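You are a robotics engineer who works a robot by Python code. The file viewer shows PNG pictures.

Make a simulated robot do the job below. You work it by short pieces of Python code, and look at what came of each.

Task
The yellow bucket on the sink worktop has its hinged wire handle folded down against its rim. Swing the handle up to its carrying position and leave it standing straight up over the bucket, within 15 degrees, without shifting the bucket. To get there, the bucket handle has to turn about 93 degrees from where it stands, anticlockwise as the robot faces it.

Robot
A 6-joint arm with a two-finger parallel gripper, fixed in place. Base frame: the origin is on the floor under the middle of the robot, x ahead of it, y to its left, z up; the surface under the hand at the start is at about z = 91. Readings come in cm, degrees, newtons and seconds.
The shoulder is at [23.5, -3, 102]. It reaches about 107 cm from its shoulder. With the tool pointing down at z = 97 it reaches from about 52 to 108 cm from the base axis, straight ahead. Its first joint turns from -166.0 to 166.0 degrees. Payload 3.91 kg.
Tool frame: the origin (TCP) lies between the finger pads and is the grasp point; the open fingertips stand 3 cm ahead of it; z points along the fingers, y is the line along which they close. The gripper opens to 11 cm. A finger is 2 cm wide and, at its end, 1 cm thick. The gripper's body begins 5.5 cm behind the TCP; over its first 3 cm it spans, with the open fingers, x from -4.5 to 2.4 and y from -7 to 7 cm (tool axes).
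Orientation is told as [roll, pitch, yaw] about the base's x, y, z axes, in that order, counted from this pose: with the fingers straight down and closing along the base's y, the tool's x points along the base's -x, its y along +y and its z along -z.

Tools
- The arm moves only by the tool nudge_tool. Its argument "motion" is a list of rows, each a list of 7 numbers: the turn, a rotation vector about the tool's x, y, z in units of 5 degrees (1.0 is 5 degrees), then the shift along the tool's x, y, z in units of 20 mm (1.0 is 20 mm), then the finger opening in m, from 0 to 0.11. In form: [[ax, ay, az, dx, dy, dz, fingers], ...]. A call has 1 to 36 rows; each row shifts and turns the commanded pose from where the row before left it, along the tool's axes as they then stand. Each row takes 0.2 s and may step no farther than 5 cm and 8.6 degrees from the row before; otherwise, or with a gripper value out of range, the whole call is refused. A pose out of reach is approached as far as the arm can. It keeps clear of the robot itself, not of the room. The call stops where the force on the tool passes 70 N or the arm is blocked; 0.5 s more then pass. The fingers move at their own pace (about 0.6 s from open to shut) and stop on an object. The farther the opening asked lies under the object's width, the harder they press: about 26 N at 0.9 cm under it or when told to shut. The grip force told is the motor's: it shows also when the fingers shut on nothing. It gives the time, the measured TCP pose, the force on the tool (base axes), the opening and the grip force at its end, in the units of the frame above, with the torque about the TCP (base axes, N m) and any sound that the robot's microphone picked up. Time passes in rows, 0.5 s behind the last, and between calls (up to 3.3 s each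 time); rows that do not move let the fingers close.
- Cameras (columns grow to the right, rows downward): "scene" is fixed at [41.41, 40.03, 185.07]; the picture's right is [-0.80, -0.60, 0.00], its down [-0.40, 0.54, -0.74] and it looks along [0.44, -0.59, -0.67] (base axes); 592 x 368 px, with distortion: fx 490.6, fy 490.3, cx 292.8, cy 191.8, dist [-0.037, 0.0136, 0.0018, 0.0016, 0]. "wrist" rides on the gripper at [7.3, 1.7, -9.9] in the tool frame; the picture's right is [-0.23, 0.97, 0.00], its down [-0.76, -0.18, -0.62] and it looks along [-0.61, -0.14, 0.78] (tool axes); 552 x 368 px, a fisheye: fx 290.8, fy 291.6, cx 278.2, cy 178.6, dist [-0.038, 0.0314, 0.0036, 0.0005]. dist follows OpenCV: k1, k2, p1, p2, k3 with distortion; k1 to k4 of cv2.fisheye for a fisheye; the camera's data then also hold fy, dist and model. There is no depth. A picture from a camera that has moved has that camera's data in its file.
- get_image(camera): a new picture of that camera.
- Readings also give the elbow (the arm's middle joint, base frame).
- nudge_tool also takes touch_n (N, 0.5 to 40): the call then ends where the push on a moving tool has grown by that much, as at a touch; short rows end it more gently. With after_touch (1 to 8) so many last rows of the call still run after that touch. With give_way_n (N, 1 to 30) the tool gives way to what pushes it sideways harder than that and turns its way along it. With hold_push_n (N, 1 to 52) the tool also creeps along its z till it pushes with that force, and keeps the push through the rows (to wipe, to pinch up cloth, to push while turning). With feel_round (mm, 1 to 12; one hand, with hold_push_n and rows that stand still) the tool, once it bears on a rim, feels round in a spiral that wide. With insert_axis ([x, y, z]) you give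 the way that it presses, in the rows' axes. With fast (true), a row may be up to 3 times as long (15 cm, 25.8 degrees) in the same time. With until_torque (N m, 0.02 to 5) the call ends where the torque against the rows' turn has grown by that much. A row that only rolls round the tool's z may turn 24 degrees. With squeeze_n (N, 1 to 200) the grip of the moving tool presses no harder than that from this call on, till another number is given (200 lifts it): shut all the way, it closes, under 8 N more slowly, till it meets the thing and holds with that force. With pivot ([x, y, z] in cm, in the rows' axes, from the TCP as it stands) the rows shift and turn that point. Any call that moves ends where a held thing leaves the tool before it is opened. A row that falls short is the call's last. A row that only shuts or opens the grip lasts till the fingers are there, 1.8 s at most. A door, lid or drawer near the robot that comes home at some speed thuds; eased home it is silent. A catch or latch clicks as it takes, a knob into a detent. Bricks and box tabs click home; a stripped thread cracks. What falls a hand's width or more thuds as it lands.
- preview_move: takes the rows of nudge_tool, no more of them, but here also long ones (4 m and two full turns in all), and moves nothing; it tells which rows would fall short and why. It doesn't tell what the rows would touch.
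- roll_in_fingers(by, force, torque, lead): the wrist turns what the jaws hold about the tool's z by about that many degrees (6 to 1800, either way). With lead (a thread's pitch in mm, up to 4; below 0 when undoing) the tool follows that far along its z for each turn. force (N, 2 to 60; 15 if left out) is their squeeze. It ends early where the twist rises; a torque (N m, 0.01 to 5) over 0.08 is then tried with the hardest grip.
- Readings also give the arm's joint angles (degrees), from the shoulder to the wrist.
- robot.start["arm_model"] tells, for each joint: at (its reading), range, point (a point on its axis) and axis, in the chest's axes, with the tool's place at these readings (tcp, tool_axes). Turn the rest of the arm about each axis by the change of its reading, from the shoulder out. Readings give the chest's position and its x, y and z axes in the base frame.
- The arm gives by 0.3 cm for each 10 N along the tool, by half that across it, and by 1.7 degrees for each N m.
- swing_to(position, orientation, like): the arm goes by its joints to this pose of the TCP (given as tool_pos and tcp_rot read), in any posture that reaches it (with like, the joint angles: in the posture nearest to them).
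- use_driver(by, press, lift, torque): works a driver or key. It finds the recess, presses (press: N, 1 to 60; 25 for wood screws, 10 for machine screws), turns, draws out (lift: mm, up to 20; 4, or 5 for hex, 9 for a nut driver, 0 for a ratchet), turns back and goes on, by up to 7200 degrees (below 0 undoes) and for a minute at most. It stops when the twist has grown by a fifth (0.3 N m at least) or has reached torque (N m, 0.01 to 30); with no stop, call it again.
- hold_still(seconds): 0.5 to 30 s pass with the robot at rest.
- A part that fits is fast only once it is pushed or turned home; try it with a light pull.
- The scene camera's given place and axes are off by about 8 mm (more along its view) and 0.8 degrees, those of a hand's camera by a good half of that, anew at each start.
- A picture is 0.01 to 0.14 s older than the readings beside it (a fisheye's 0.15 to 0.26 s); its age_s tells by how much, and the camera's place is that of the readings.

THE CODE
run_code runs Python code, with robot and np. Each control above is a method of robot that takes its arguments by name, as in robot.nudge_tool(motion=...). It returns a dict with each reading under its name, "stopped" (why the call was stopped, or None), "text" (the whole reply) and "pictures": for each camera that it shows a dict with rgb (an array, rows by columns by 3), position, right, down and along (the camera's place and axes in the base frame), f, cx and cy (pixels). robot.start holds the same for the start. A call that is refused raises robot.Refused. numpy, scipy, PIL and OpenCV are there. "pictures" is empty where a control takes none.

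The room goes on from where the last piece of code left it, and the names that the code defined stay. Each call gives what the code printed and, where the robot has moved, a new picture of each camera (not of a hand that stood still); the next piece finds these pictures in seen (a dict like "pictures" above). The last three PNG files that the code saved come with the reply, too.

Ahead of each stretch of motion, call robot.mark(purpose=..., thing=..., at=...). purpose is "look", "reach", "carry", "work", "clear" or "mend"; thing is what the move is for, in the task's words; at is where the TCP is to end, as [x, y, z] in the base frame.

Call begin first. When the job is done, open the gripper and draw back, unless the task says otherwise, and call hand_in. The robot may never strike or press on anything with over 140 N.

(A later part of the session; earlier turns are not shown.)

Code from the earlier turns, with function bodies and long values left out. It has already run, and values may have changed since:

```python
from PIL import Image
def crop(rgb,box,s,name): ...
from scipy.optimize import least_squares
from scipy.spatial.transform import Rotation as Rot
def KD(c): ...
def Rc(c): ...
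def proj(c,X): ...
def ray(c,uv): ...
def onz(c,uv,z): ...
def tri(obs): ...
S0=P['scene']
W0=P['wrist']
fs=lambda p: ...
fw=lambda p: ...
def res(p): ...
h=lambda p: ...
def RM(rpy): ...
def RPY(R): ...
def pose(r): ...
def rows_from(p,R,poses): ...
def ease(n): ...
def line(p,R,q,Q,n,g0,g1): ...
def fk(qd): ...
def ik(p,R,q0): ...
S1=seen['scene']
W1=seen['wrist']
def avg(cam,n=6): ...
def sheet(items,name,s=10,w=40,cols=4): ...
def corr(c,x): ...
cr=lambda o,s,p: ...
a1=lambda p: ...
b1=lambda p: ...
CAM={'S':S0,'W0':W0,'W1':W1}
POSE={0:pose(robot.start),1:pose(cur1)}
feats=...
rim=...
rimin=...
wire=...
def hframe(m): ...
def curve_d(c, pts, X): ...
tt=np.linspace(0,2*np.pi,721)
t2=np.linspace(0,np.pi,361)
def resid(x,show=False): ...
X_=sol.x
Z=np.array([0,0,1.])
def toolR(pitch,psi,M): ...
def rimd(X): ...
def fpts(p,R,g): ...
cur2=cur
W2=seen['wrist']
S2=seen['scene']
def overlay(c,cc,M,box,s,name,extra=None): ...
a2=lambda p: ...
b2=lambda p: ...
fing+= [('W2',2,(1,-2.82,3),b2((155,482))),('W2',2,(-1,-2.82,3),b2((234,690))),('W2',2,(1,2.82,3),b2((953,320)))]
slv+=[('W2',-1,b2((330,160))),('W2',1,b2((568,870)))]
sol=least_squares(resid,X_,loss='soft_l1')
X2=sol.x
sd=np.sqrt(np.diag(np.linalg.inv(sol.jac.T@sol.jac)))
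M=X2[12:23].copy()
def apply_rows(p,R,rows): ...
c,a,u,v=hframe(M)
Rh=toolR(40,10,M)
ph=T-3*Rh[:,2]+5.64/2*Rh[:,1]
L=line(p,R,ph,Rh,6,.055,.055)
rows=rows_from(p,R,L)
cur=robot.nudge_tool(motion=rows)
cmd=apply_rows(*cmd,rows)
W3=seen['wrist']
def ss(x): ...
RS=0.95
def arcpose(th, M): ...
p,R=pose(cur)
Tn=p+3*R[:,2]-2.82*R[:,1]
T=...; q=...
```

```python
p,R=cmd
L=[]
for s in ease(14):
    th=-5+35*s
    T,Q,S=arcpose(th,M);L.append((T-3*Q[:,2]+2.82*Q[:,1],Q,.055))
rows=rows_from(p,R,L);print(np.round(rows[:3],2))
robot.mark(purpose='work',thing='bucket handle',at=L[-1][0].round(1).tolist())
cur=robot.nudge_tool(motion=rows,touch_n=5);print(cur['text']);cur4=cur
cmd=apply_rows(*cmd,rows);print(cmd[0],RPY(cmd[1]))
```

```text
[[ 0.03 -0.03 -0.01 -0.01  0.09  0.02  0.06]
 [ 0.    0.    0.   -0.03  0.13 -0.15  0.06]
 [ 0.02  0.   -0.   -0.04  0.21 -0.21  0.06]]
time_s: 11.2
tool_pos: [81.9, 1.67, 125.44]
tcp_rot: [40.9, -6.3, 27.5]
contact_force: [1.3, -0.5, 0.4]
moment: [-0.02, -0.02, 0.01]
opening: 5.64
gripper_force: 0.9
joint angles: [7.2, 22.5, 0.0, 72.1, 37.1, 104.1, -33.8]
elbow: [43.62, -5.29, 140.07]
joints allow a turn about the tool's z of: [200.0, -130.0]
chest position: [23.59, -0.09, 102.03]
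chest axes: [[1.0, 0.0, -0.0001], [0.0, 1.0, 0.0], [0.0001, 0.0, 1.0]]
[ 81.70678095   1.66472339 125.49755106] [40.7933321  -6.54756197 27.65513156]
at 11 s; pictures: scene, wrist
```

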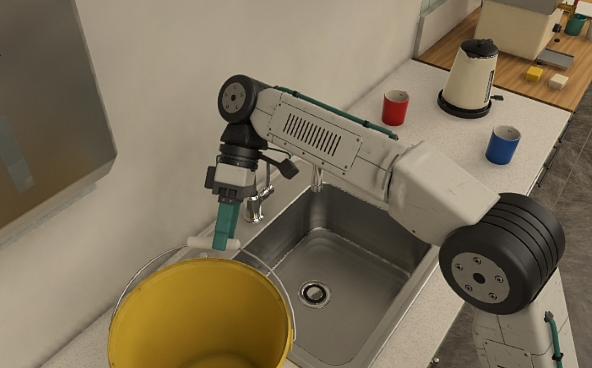

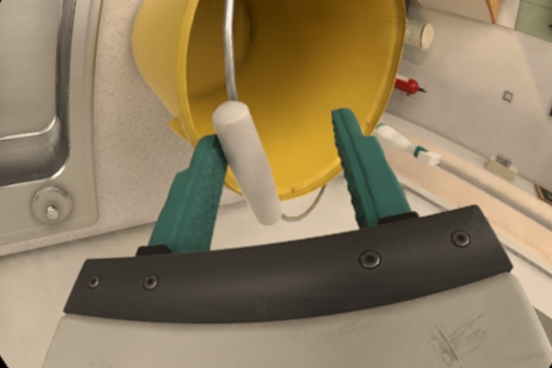

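```python
W4=seen['wrist'];S4=seen['scene']
m=M.copy();m[6]=30
overlay(W4,corr(W4,X2[6:12]),m,(110,0,440,250),4,'a.png')
overlay(S4,corr(S4,X2[:6]),m,(90,200,320,368),5,'b.png')
Image.fromarray(np.vstack([S0['rgb'][228:368,90:320],S4['rgb'][228:368,90:320]])).resize((230*5,280*5),Image.BICUBIC).save('c.png')
```

```text
at 11 s; pictures: a.png, b.png, c.png
```

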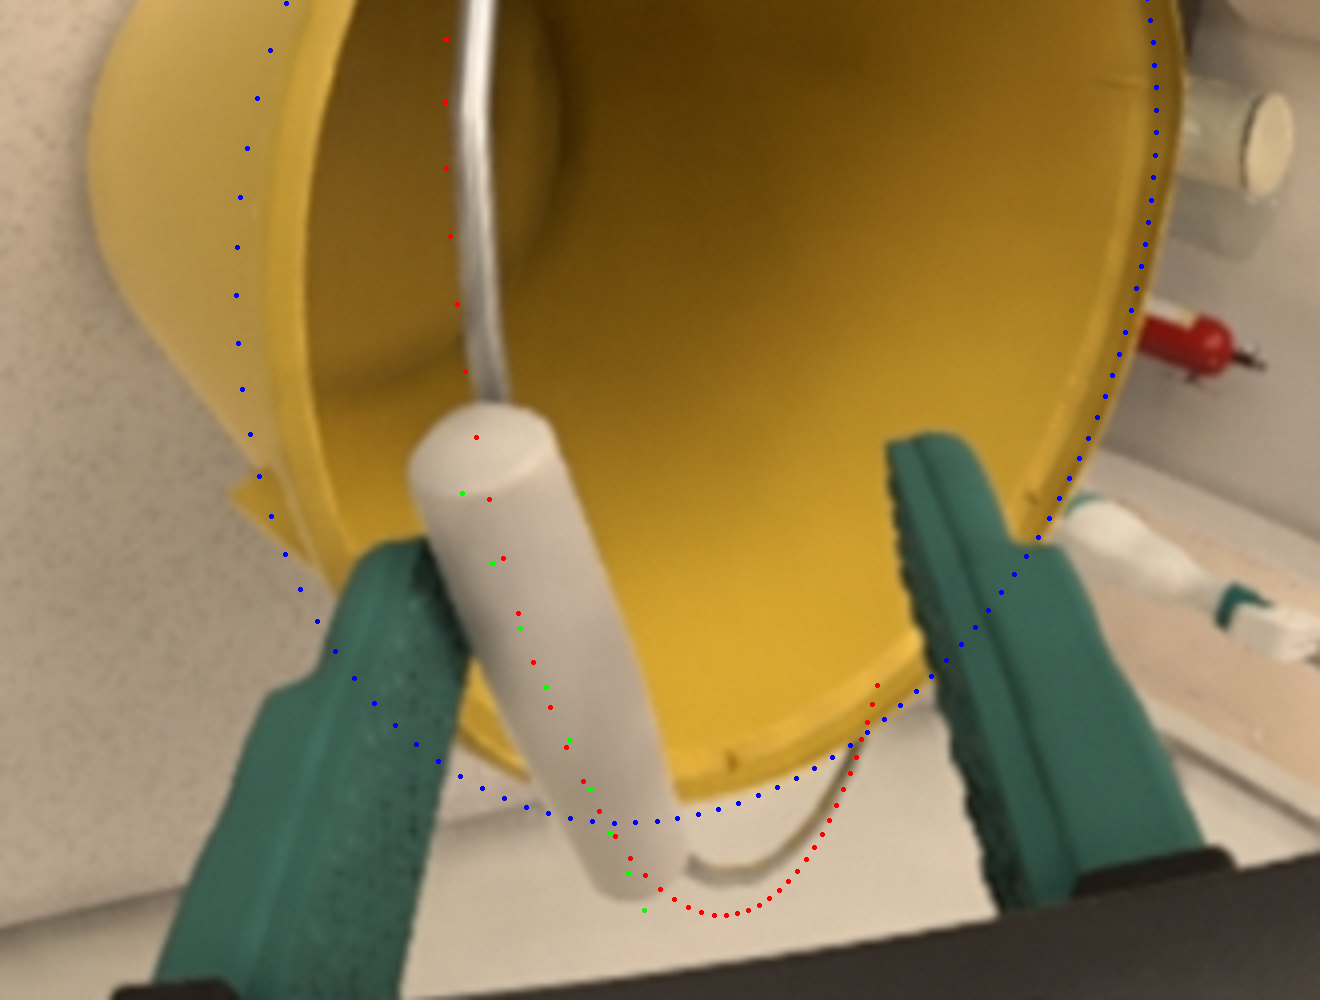

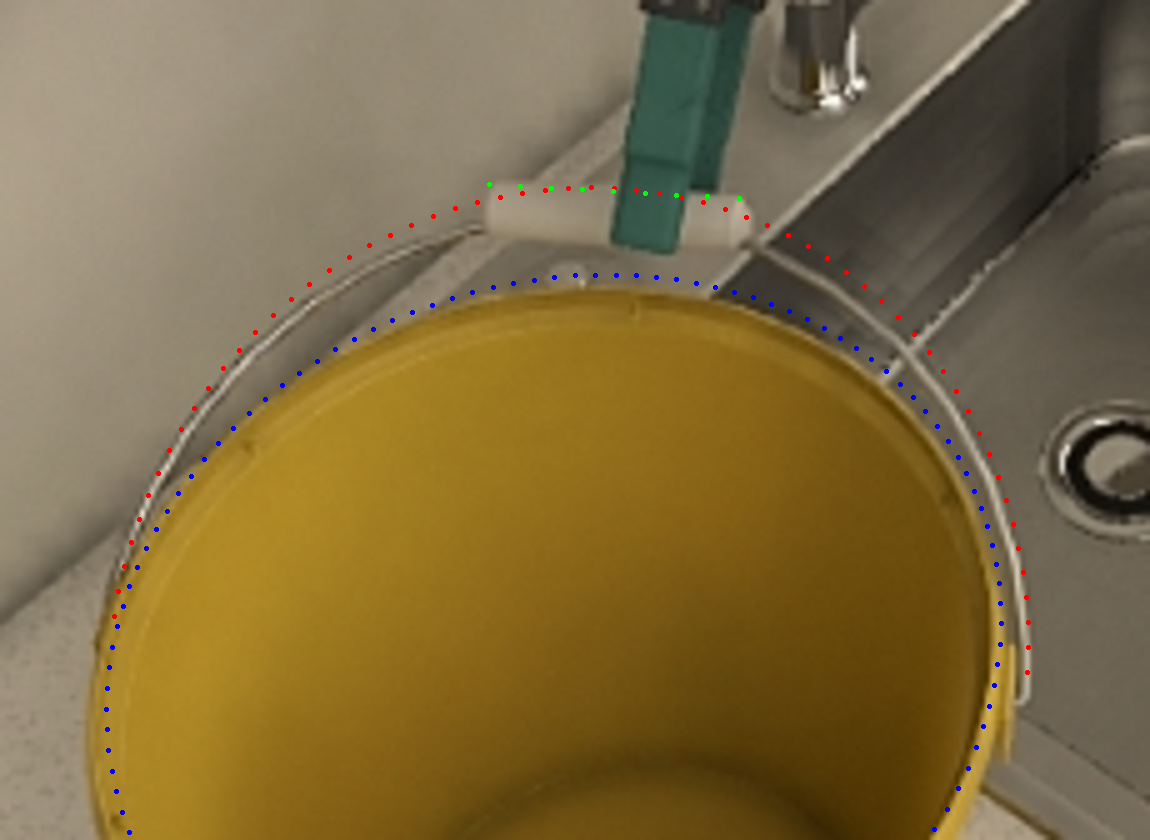

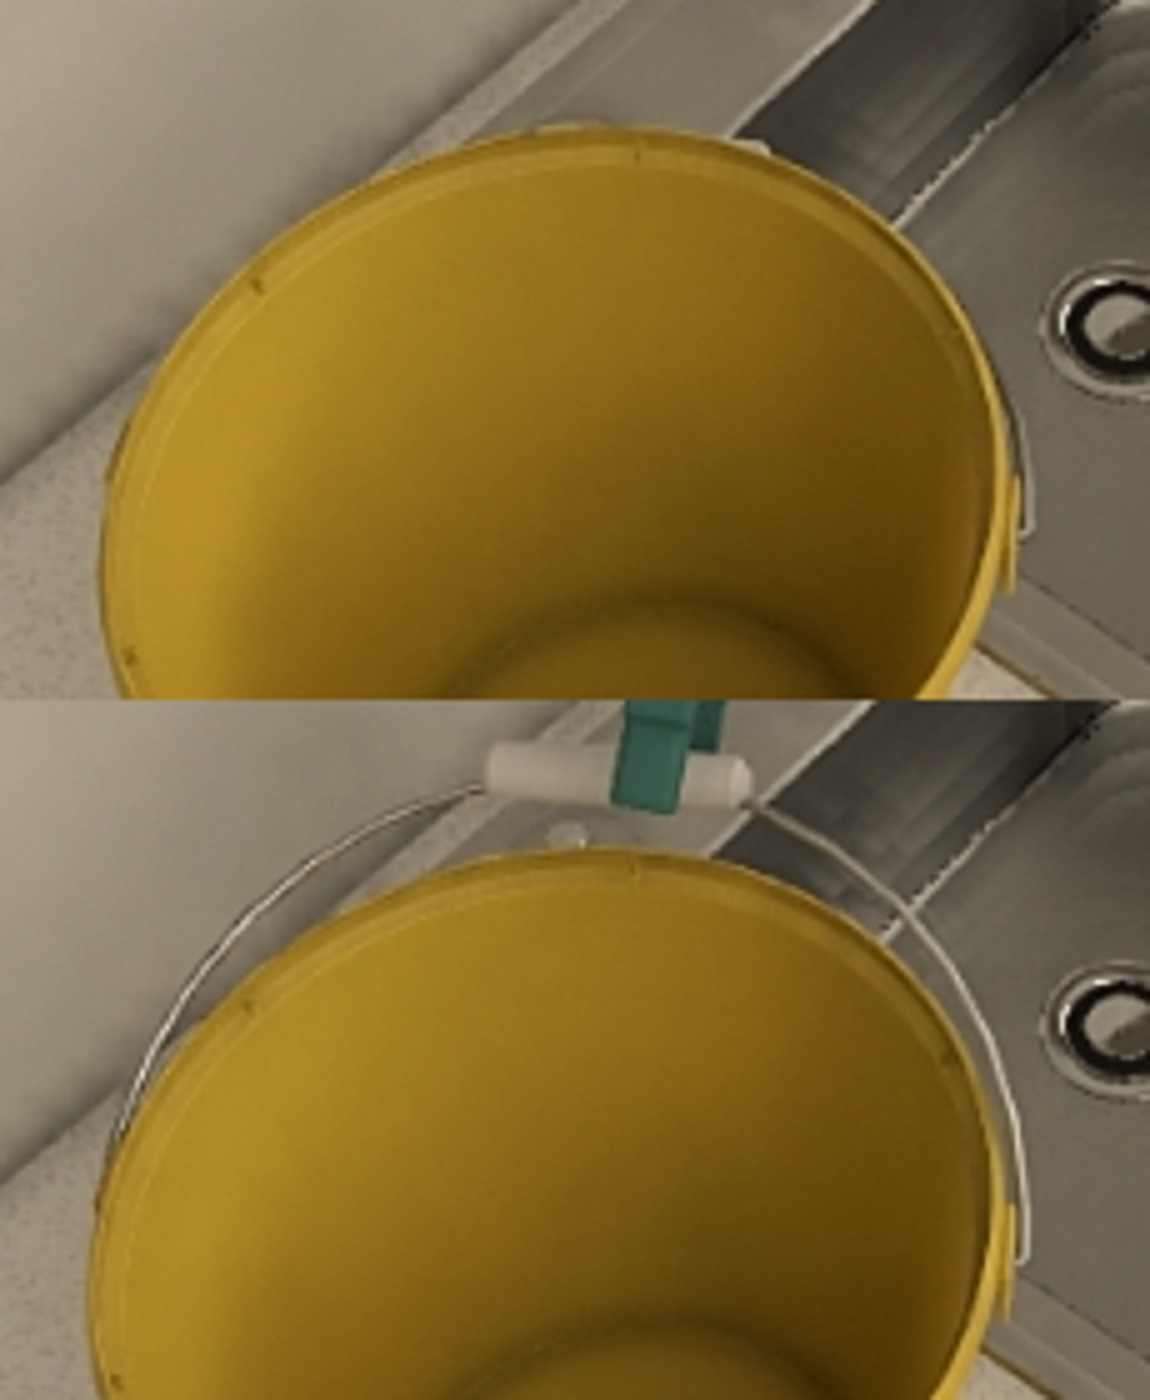

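```python
def ymask(rgb):
    f=rgb.astype(float);return (f[...,0]-f[...,2])/(f[...,0]+f[...,2]+1)
def left_edge(c,rows_,x0,x1):
    m=ymask(c['rgb']);out=[]
    for y in rows_:
        r=m[y,x0:x1];i=np.argmax(r>.33)
        if i>0: out.append((x0+i-1+(.33-r[i-1])/(r[i]-r[i-1]),y))
    return np.array(out)
base={'W0':(W0,left_edge(W0,range(30,84,4),372,430)),'W1':(W1,left_edge(W1,range(20,100,4),196,260)),'W2':(W2,left_edge(W2,range(2,84,4),120,200)),'W3':(W3,left_edge(W3,range(2,92,4),105,200)),'W4':(W4,left_edge(W4,range(2,72,4),110,200))}
for zb in (91,91.5,92,92.5,93):
    print(zb)
    for k,(cc,pts) in base.items():
        Q=onz(corr(cc,X2[6:12]),pts,zb)[:,:2]-M[:2]
        print(k,np.linalg.norm(Q,axis=1).round(1)[::2],np.degrees(np.arctan2(Q[:,1],Q[:,0])).round(0)[[0,-1]])
a4=lambda p:cr([110,0],4,p);s4=lambda p:cr([90,200],5,p)
Sc=corr(S0,X2[:6])
for n,p0,p1,z in [('mk1',(257,285),(248,307),116.3),('mk2',(638,153),(633,170),116.3),('mk3',(129,659),(116,682),116.3),('piv',(1028,532),(1024,558),115.6),('fpiv',(108,478),(97,505),116),('floor',(660,597),(660,617),92.5)]:
    print(n,(onz(Sc,fs(p1),z)-onz(Sc,fs(p0),z)).round(2))
```

```text
91
W0 [ 9.9  9.9  9.9  9.9  9.9 10.  10. ] [-154.  -74.]
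W1 [ 9.8  9.8  9.8  9.8  9.9  9.9  9.9 10.  10.  10.1] [-156.  -69.]
W2 [ 9.7  9.7  9.8  9.8  9.8  9.8  9.9  9.9  9.9 10.  10. ] [-111.  -47.]
W3 [ 9.8  9.8  9.9  9.9  9.9  9.9  9.9 10.  10.  10.  10.  10. ] [-117.  -53.]
W4 [9.5 9.4 9.4 9.3 9.3 9.3 9.2 9.2 9.2] [-119.  -54.]
91.5
W0 [10.1 10.1 10.1 10.1 10.1 10.1 10.1] [-154.  -75.]
W1 [ 9.9 10.  10.  10.1 10.1 10.1 10.2 10.2 10.2 10.2] [-154.  -70.]
W2 [ 9.9  9.9 10.  10.  10.  10.1 10.1 10.1 10.1 10.2 10.1] [-110.  -48.]
W3 [10.  10.  10.1 10.1 10.1 10.1 10.1 10.1 10.1 10.2 10.2 10.1] [-116.  -54.]
W4 [9.6 9.6 9.5 9.5 9.4 9.4 9.3 9.3 9.3] [-118.  -55.]
92
W0 [10.3 10.3 10.3 10.3 10.3 10.3 10.2] [-153.  -77.]
W1 [10.  10.2 10.3 10.3 10.4 10.4 10.4 10.4 10.4 10.4] [-153.  -72.]
W2 [10.1 10.1 10.2 10.2 10.2 10.3 10.3 10.3 10.3 10.3 10.3] [-109.  -49.]
W3 [10.1 10.2 10.2 10.3 10.3 10.3 10.3 10.3 10.3 10.3 10.3 10.3] [-115.  -55.]
W4 [9.7 9.7 9.7 9.6 9.6 9.5 9.5 9.4 9.4] [-117.  -56.]
92.5
W0 [10.4 10.5 10.5 10.5 10.5 10.4 10.3] [-152.  -78.]
W1 [10.2 10.3 10.5 10.5 10.6 10.6 10.6 10.6 10.6 10.6] [-152.  -73.]
W2 [10.3 10.3 10.4 10.4 10.5 10.5 10.5 10.5 10.5 10.5 10.5] [-108.  -51.]
W3 [10.3 10.4 10.4 10.5 10.5 10.5 10.5 10.5 10.5 10.5 10.5 10.4] [-114.  -56.]
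W4 [9.8 9.8 9.8 9.7 9.7 9.6 9.6 9.5 9.5] [-117.  -57.]
93
W0 [10.6 10.7 10.8 10.8 10.7 10.6 10.5] [-152.  -79.]
W1 [10.3 10.5 10.7 10.7 10.8 10.8 10.8 10.8 10.8 10.7] [-150.  -74.]
W2 [10.5 10.5 10.6 10.6 10.7 10.7 10.7 10.7 10.7 10.7 10.6] [-107.  -52.]
W3 [10.5 10.5 10.6 10.6 10.7 10.7 10.7 10.7 10.7 10.7 10.7 10.6] [-113.  -57.]
W4 [9.9 9.9 9.9 9.8 9.8 9.8 9.7 9.7 9.6] [-116.  -57.]
mk1 [[-0.45  0.78  0.  ]]
mk2 [[-0.38  0.67  0.  ]]
mk3 [[-0.28  0.7   0.  ]]
piv [[-0.43  0.8   0.  ]]
fpiv [[-0.5   0.83  0.  ]]
floor [[-0.6   0.66  0.  ]]
at 11 s; pictures: none, as the robot has not moved
```

```python
def fitstate(C,rimo,rimi,wir,slv_,piv_,m0,free=(0,1,5,6),verbose=True):
    def f(x,show=False):
        m=m0.copy();m[list(free)]=x;o={};bead=X2[23]
        X=np.c_[m[0]+m[3]*np.cos(tt),m[1]+m[3]*np.sin(tt),m[2]+0*tt]
        for k,pts in rimo.items():
            d,rg=curve_d(C[k],pts,X);o['rim'+k]=d-bead*C[k]['f']/rg
        for k,pts in rimi.items():
            d,rg=curve_d(C[k],pts,X);o['rimin'+k]=(d+bead*C[k]['f']/rg)*.7
        c,a,u,v=hframe(m)
        X=c-m[7]*np.cos(t2)[:,None]*a+m[8]*np.sin(t2)[:,None]*v
        for k,pts in wir.items(): o['wire'+k]=curve_d(C[k],pts,X)[0]*.7
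        if piv_:o['piv']=np.concatenate([proj(C[k],c-m[7]*a)[0]-uv for k,uv in piv_])
        if slv_:o['slv']=np.concatenate([proj(C[k],c+m[9]*v+s*m[10]*a)[0]-uv for k,s,uv in slv_])
        if show:
            for k,v in o.items():print(k,v.round(1))
        return np.concatenate(list(o.values()))
    r=least_squares(f,m0[list(free)],loss='soft_l1');f(r.x,verbose);m=m0.copy();m[list(free)]=r.x;print(m.round(2));return m
C4={'S':Sc,'W':corr(W4,X2[6:12])}
args=(C4,{'W':a4([[700,802],[800,770],[900,715],[1080,478],[1135,335],[1170,200]])},{'W':a4([[358,5],[322,120],[305,270],[312,400],[335,500]])},
{'W':a4([[481,10],[475,110],[480,260],[492,380],[735,878],[790,850],[835,790]]),'S':s4([[450,235],[380,263],[310,305],[240,365],[180,445],[135,530],[790,261],[850,297],[910,352],[960,425],[1000,510],[1022,610]])},
[('W',-1,a4((482,450))),('W',1,a4((640,865))),('S',-1,s4((740,222))),('S',1,s4((490,208)))],[('S',s4((1024,698)))])
m=M.copy();m[6]=30
M4=fitstate(*args,m)
M4b=fitstate(*args,m,free=(0,1,2,4,5,6,8,9))
for mm in (M4,M4b):
    c4,a,u,v4=hframe(mm);p,R=pose(cur);print('sleeve in tool',R.T@(c4+mm[9]*v4-2*a-p), 'shift',(c4-c).round(2))
overlay(W4,C4['W'],M4,(110,0,440,250),4,'a.png')
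```

```text
rimW [-1.2 -1.7 -0.2 -1.7 -2.1 -0.5]
riminW [-1.3 -0.4  0.1  0.7  0.9]
wireW [-1.  -0.4 -0.2  0.2 -0.6 -1.6 -1.8]
wireS [-0.1  0.   0.2  0.4  0.1  0.3  0.1  0.3  0.3 -0.1 -0.1 -0.2]
piv [0.5 0.4]
slv [-0.5 -1.1  2.4  0.6 -0.1  0.2 -0.1  0.2]
[ 76.49  14.06 117.27  13.59 115.61  33.04  27.66  14.46  14.56  14.46
   4.16]
rimW [-0.2 -0.6  1.  -0.5 -0.9  0.8]
riminW [-1.5 -0.6 -0.2  0.4  0.7]
wireW [-0.6 -0.2 -0.   0.3 -0.5 -1.4 -1.6]
wireS [0.1 0.1 0.2 0.4 0.1 0.1 0.4 0.7 0.7 0.3 0.3 0.1]
piv [-0.   1.1]
slv [-1.  -0.7  1.6  0.9 -0.3  0.3 -0.2  0.1]
[ 76.53  14.13 117.07  13.59 115.57  32.84  27.53  14.46  14.57  14.52
   4.16]
sleeve in tool [ 0.1722341  -1.63050994  2.71539424] shift [-0.5   0.74  0.  ]
sleeve in tool [ 0.14728491 -1.67475501  2.73856551] shift [-0.46  0.81 -0.04]
at 11 s; pictures: a.png
```

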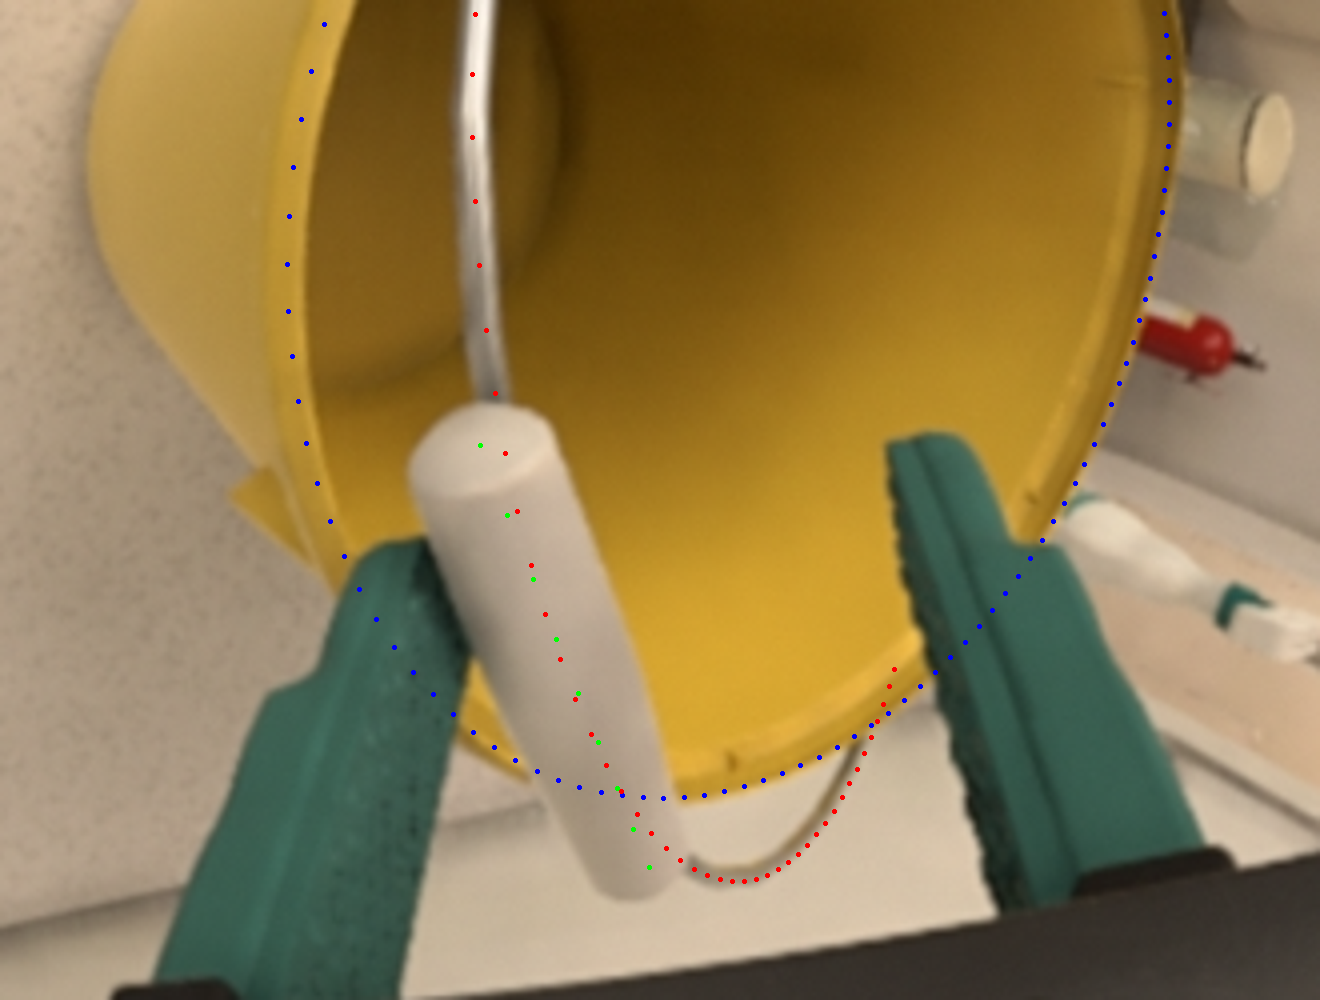

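```python
M4=(M4+M4b)/2
c4,a,u,v4=hframe(M4)
p,R=cmd
pm,Rm=pose(cur)
Sg=c4+M4[9]*v4-0.4*a
dl=Rm.T@(Sg-pm)-np.array([0,0,1.6]);print(dl)
L=[]
for s,g in zip(ease(5),[.055,.055,.05,.045,.04]):
    L.append((p+R@(dl*np.array([s**1.6,s,s**1.3])),R,g))
Mk=M;M=M4;print([rimd(fpts(a_,b_,5.64)).min().round(2) for a_,b_,_ in L]);M=Mk
L+=[(L[-1][0],R,0.0)]
rows=rows_from(p,R,L)
robot.mark(purpose='reach',thing='bucket handle',at=L[-1][0].round(1).tolist())
cur=robot.nudge_tool(motion=rows,squeeze_n=14);print(cur['text']);cur5=cur
cmd=apply_rows(*cmd,rows);print(cmd[0],RPY(cmd[1]))
```

```text
[-1.42346787 -1.65232634  1.35844723]
[np.float64(3.14), np.float64(2.74), np.float64(2.22), np.float64(1.78), np.float64(1.61)]
time_s: 13.9
tool_pos: [83.52, 2.14, 123.38]
tcp_rot: [41.1, -6.5, 27.6]
contact_force: [0.2, 0.4, -0.4]
moment: [-0.08, -0.04, -0.01]
opening: 1.88
gripper_force: 12.3
joint angles: [6.7, 24.9, 0.0, 71.2, 37.2, 102.7, -34.7]
elbow: [45.42, -5.21, 139.45]
joints allow a turn about the tool's z of: [200.0, -130.0]
chest position: [23.6, -0.08, 102.03]
chest axes: [[1.0, 0.0, -0.0002], [0.0, 1.0, 0.0], [0.0002, 0.0, 1.0]]
[ 83.34098712   2.11078645 123.56565563] [40.7933321  -6.54756197 27.65513156]
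at 14 s; pictures: scene, wrist
```

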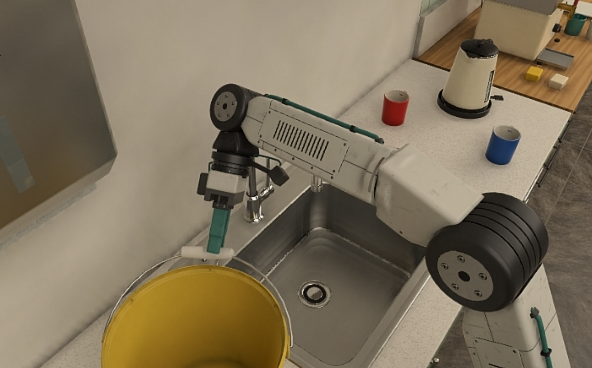

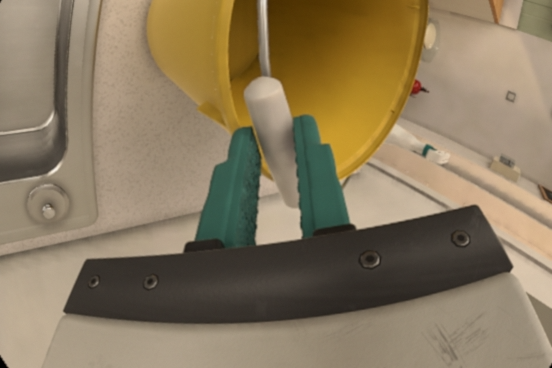

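```python
W5=seen['wrist'];S5=seen['scene']
overlay(W5,corr(W5,X2[6:12]),M4,(110,0,440,250),4,'a.png')
overlay(S5,Sc,M4,(90,200,320,368),5,'b.png')
Image.fromarray(np.vstack([S4['rgb'][228:368,90:320],S5['rgb'][228:368,90:320]])).resize((230*5,280*5),Image.BICUBIC).save('c.png')
base['W5']=(W5,left_edge(W5,range(2,64,4),110,200))
for k in ('W3','W4','W5'):
    cc,pts=base[k];Q=onz(corr(cc,X2[6:12]),pts,91.7)[:,:2]-M[:2]
    print(k,np.linalg.norm(Q,axis=1).round(1)[::2],np.degrees(np.arctan2(Q[:,1],Q[:,0])).round(0)[::2])
```

```text
W3 [10.  10.1 10.1 10.1 10.2 10.2 10.2 10.2 10.2 10.2 10.2 10.2] [-115. -109. -104.  -98.  -93.  -88.  -83.  -78.  -72.  -67.  -61.  -54.]
W4 [9.6 9.6 9.6 9.5 9.5 9.4 9.4 9.4 9.3] [-118. -110. -103.  -96.  -89.  -82.  -75.  -68.  -60.]
W5 [8.1 8.  7.9 7.8 7.8 7.8 7.8 7.9] [-108. -100.  -92.  -84.  -76.  -68.  -59.  -50.]
at 14 s; pictures: a.png, b.png, c.png
```

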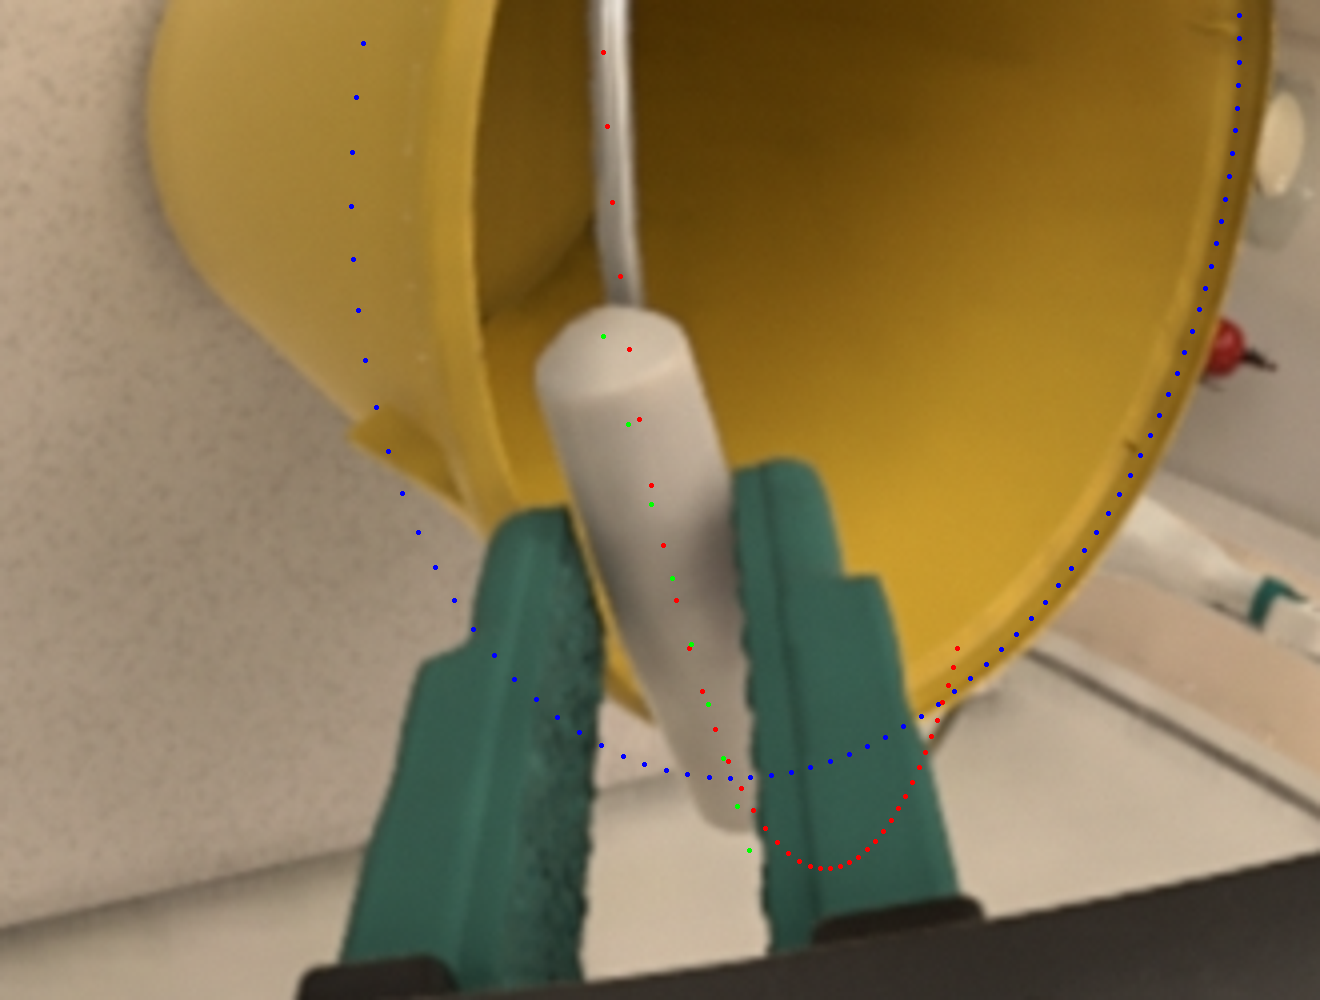

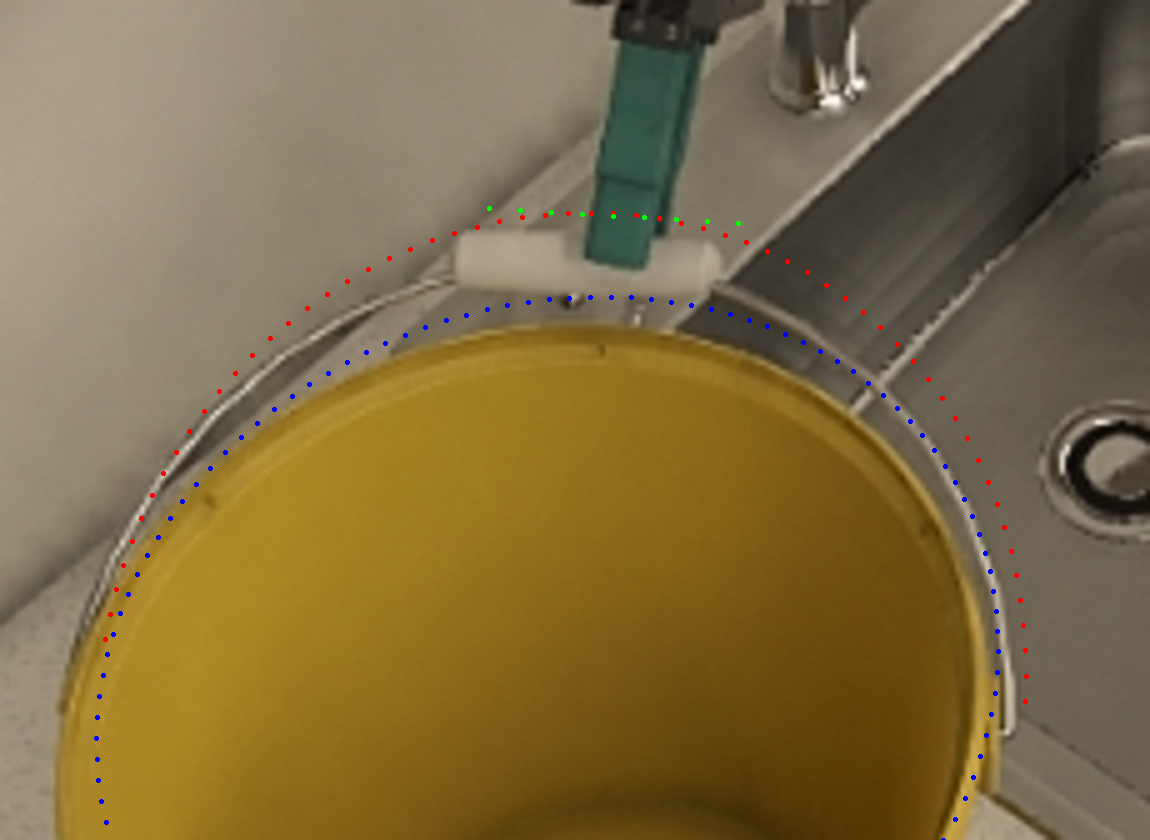

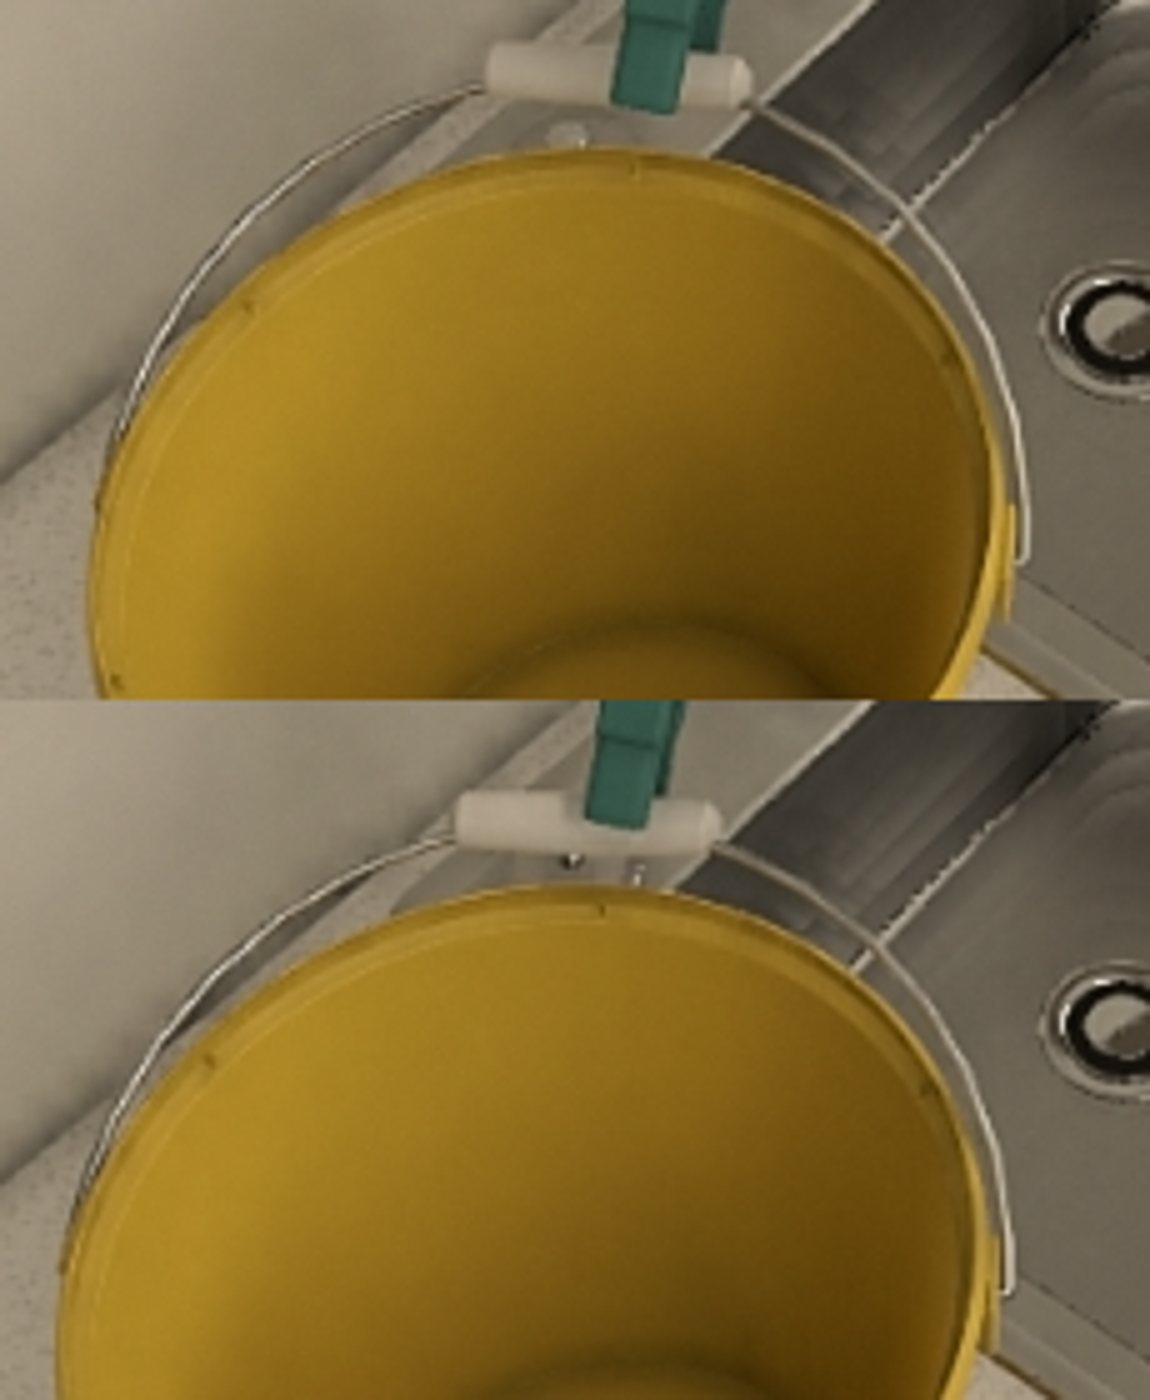

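```python
C5={'S':Sc,'W':corr(W5,X2[6:12])}
args=(C5,{'W':a4([[930,718],[1020,655],[1100,565],[1160,470],[1215,330],[1250,180]]),'S':s4([[57,800],[300,405],[400,353],[500,330],[600,323],[700,332],[800,378],[880,435],[945,530],[980,630]])},{'W':a4([[498,5],[480,110],[473,220],[483,340],[505,460]])},
{'W':a4([[609,10],[612,110],[615,220],[624,295]]),'S':s4([[430,283],[360,312],[290,352],[220,412],[165,480],[115,565],[750,300],[810,332],[880,390],[940,460],[985,550],[1006,650]])},
[('W',-1,a4((612,355))),('W',1,a4((738,800))),('S',-1,s4((710,267))),('S',1,s4((461,257)))],[('S',s4((1010,732)))])
m=M4.copy();m[0]+=.2;m[1]+=1.7;m[6]=24
M5=fitstate(*args,m)
M5b=fitstate(*args,m,free=(0,1,2,4,5,6,8,9))
for mm in (M5,M5b):
    c5,a5,u5,v5=hframe(mm);p,R=pose(cur)
    for s in(-2.5,-1.5,-.5):print('sleeve in tool',R.T@(c5+mm[9]*v5+s*a5-p))
    print('shift',(c5-c).round(2))
overlay(W5,C5['W'],M5,(110,0,440,250),4,'a.png',extra=np.array([p+R@np.array([x,y,3]) for x in(-1,1) for y in(-.94,.94)]))
crop(S5['rgb'],(170,215,250,275),12,'b.png')
```

```text
rimW [-0.8 -0.2 -0.1  0.1 -1.1 -1.5]
rimS [-0.1 -0.6  0.3 -0.2  0.   1.  -0.3 -0.1 -1.2 -0.8]
riminW [-0.5 -0.1  0.3  0.3  1.1]
wireW [ 0.1 -0.3  0.2 -0.1]
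wireS [-0.4 -0.5 -0.2 -0.3 -0.5 -0.5 -0.4 -0.2 -0.2  0.4  0.6  0.2]
piv [-0.3 -0.5]
slv [-1.6 -0.9  3.2  0.2 -0.1 -0.4 -0.4  0. ]
[ 76.07  15.6  117.17  13.59 115.59  35.05  22.05  14.46  14.56  14.49
   4.16]
rimW [-0.6  0.1  0.3  0.4 -0.7 -1.1]
rimS [-0.2 -0.5  0.4 -0.   0.2  1.3 -0.1  0.1 -0.9 -0.5]
riminW [-0.8 -0.5 -0.1 -0.1  0.7]
wireW [ 0.1 -0.3  0.3  0. ]
wireS [-0.1 -0.3 -0.1 -0.1 -0.4 -0.3 -0.1  0.1  0.1  0.7  0.9  0.4]
piv [-0.6  0.1]
slv [-1.8 -0.6  3.   0.2 -0.2 -0.3 -0.5  0.1]
[ 76.11  15.61 117.11  13.59 115.41  35.01  22.6   14.46  14.56  14.53
   4.16]
sleeve in tool [ 1.35850195 -0.14444689  2.81122971]
sleeve in tool [ 0.37332791 -0.12046647  2.98110333]
sleeve in tool [-0.61184613 -0.09648605  3.15097695]
shift [-0.92  2.28 -0.02]
sleeve in tool [ 1.33869783 -0.15941774  2.84002063]
sleeve in tool [ 0.35342696 -0.13600749  3.00941149]
sleeve in tool [-0.63184392 -0.11259725  3.17880235]
shift [-0.88  2.29 -0.2 ]
at 14 s; pictures: a.png, b.png
```

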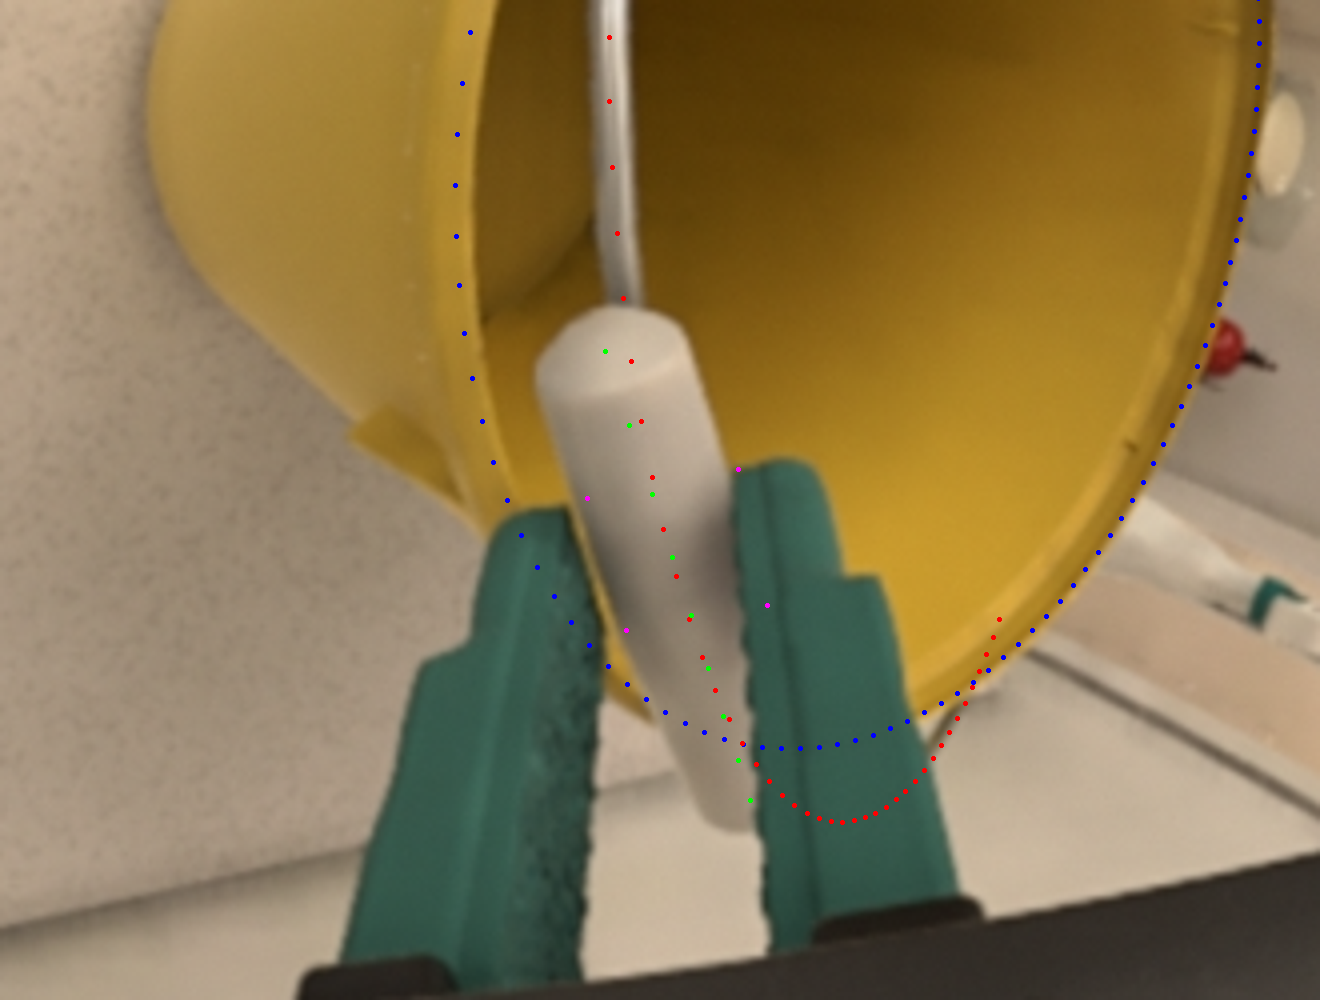

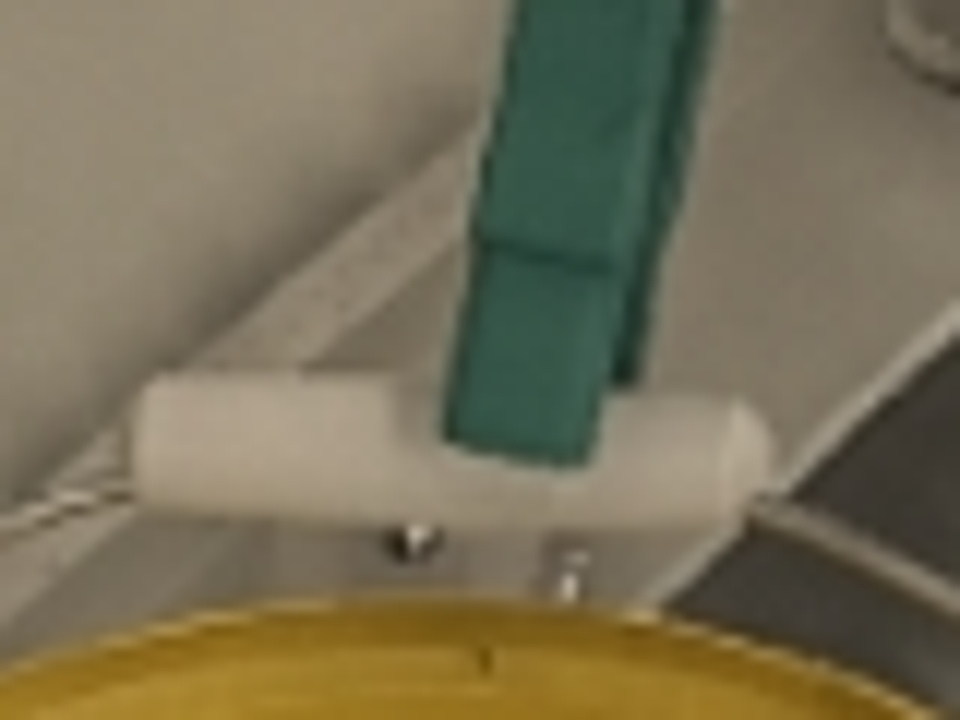

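```python
for n,p0,p1,z in [('mk1',(257,285),(209,361),116.3),('mk2',(638,153),(602,210),116.3),('piv',(1028,532),(1010,592),115.6),('fpiv',(108,478),(63,571),116)]:
    print(n,(onz(Sc,fs(p1),z)-onz(Sc,fs(p0),z)).round(2))
M5=(M5+M5b)/2
def rigid(p,R,m,dth,shift,dyaw):
    c_,a_,_,_=hframe(m)
    Q=Rot.from_rotvec(Z*np.radians(dyaw)).as_matrix()@Rot.from_rotvec(-a_*np.radians(dth)).as_matrix()
    return c_+Q@(p-c_)+shift,Q@R
sh=np.r_[M[:2]-M5[:2],0];dy=M[5]-M5[5];print(sh,dy)
p,R=cmd
L=[(*rigid(p,R,M5,14*s**1.5,sh*s,dy*s),0.0) for s in ease(9)]
rows=rows_from(p,R,L)
robot.mark(purpose='mend',thing='bucket handle',at=L[-1][0].round(1).tolist())
cur=robot.nudge_tool(motion=rows);print(cur['text']);cur6=cur
cmd=apply_rows(*cmd,rows);print(cmd[0],RPY(cmd[1]))
```

```text
mk1 [[-1.09  2.97  0.  ]]
mk2 [[-0.74  2.6   0.  ]]
piv [[-0.78  1.99  0.  ]]
fpiv [[-1.52  2.92  0.  ]]
[ 0.89834411 -2.2878804   0.        ] -1.7579493166061368
time_s: 16.1
tool_pos: [82.74, 1.69, 127.05]
tcp_rot: [26.6, -8.1, 27.6]
contact_force: [0.1, 0.0, -0.4]
moment: [-0.02, -0.06, 0.0]
opening: 1.87
gripper_force: 12.1
joint angles: [4.4, 19.5, 0.0, 70.7, 26.8, 97.3, -32.2]
elbow: [41.57, -4.46, 141.14]
joints allow a turn about the tool's z of: [200.0, -140.0]
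chest position: [23.59, -0.08, 102.03]
chest axes: [[1.0, -0.0001, -0.0001], [0.0001, 1.0, 0.0], [0.0001, 0.0, 1.0]]
[ 82.50348933   1.61588113 127.00616872] [26.76760027 -8.13490364 27.69839579]
at 16 s; pictures: scene, wrist
```

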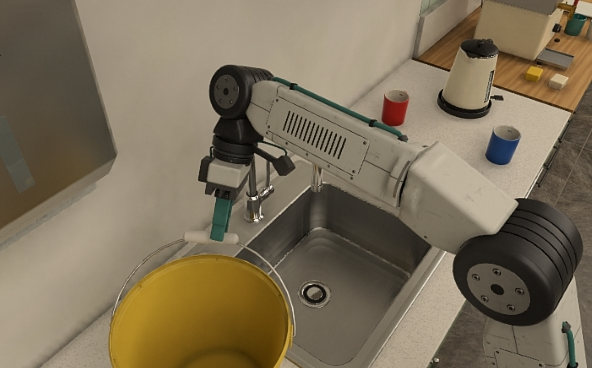

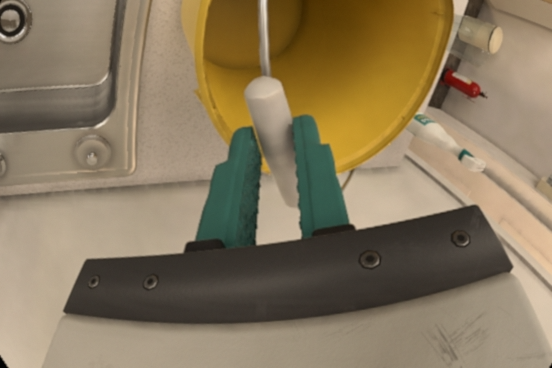

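```python
W6=seen['wrist'];S6=seen['scene']
m=M5.copy();m[:2]=M[:2];m[5]=M[5];m[6]+=14
overlay(W6,corr(W6,X2[6:12]),m,(150,0,480,250),4,'a.png')
overlay(S6,Sc,m,(90,200,320,368),5,'b.png')
Image.fromarray(np.vstack([S0['rgb'][228:368,90:320],S6['rgb'][228:368,90:320]])).resize((230*5,280*5),Image.BICUBIC).save('c.png')
def rimfit(c,z=117.3,cen=(77,13.4)):
    from scipy.ndimage import map_coordinates
    mk=ymask(c['rgb']);out=[]
    for ang in np.radians(np.arange(-135,25,4)):
        r=np.linspace(11,17.5,131);X=np.c_[cen[0]+r*np.cos(ang),cen[1]+r*np.sin(ang),z+0*r];uv=proj(Sc,X)
        val=map_coordinates(mk,[uv[:,1],uv[:,0]],order=1);i=np.argmax(val<.35)
        if i>0: out.append(X[i,:2])
    Q=np.array(out);r=least_squares(lambda p:np.linalg.norm(Q-p[:2],axis=1)-p[2],[*cen,14],loss='soft_l1',f_scale=.1);return r.x.round(2)
for k,s_ in dict(S0=S0,S1=S1,S4=S4,S5=S5,S6=S6).items():print(k,rimfit(s_))
```

```text
S0 [77.07 13.28 13.85]
S1 [77.08 13.25 13.83]
S4 [76.74 14.   13.74]
S5 [76.17 15.58 13.69]
S6 [77.14 13.48 13.75]
at 16 s; pictures: a.png, b.png, c.png
```

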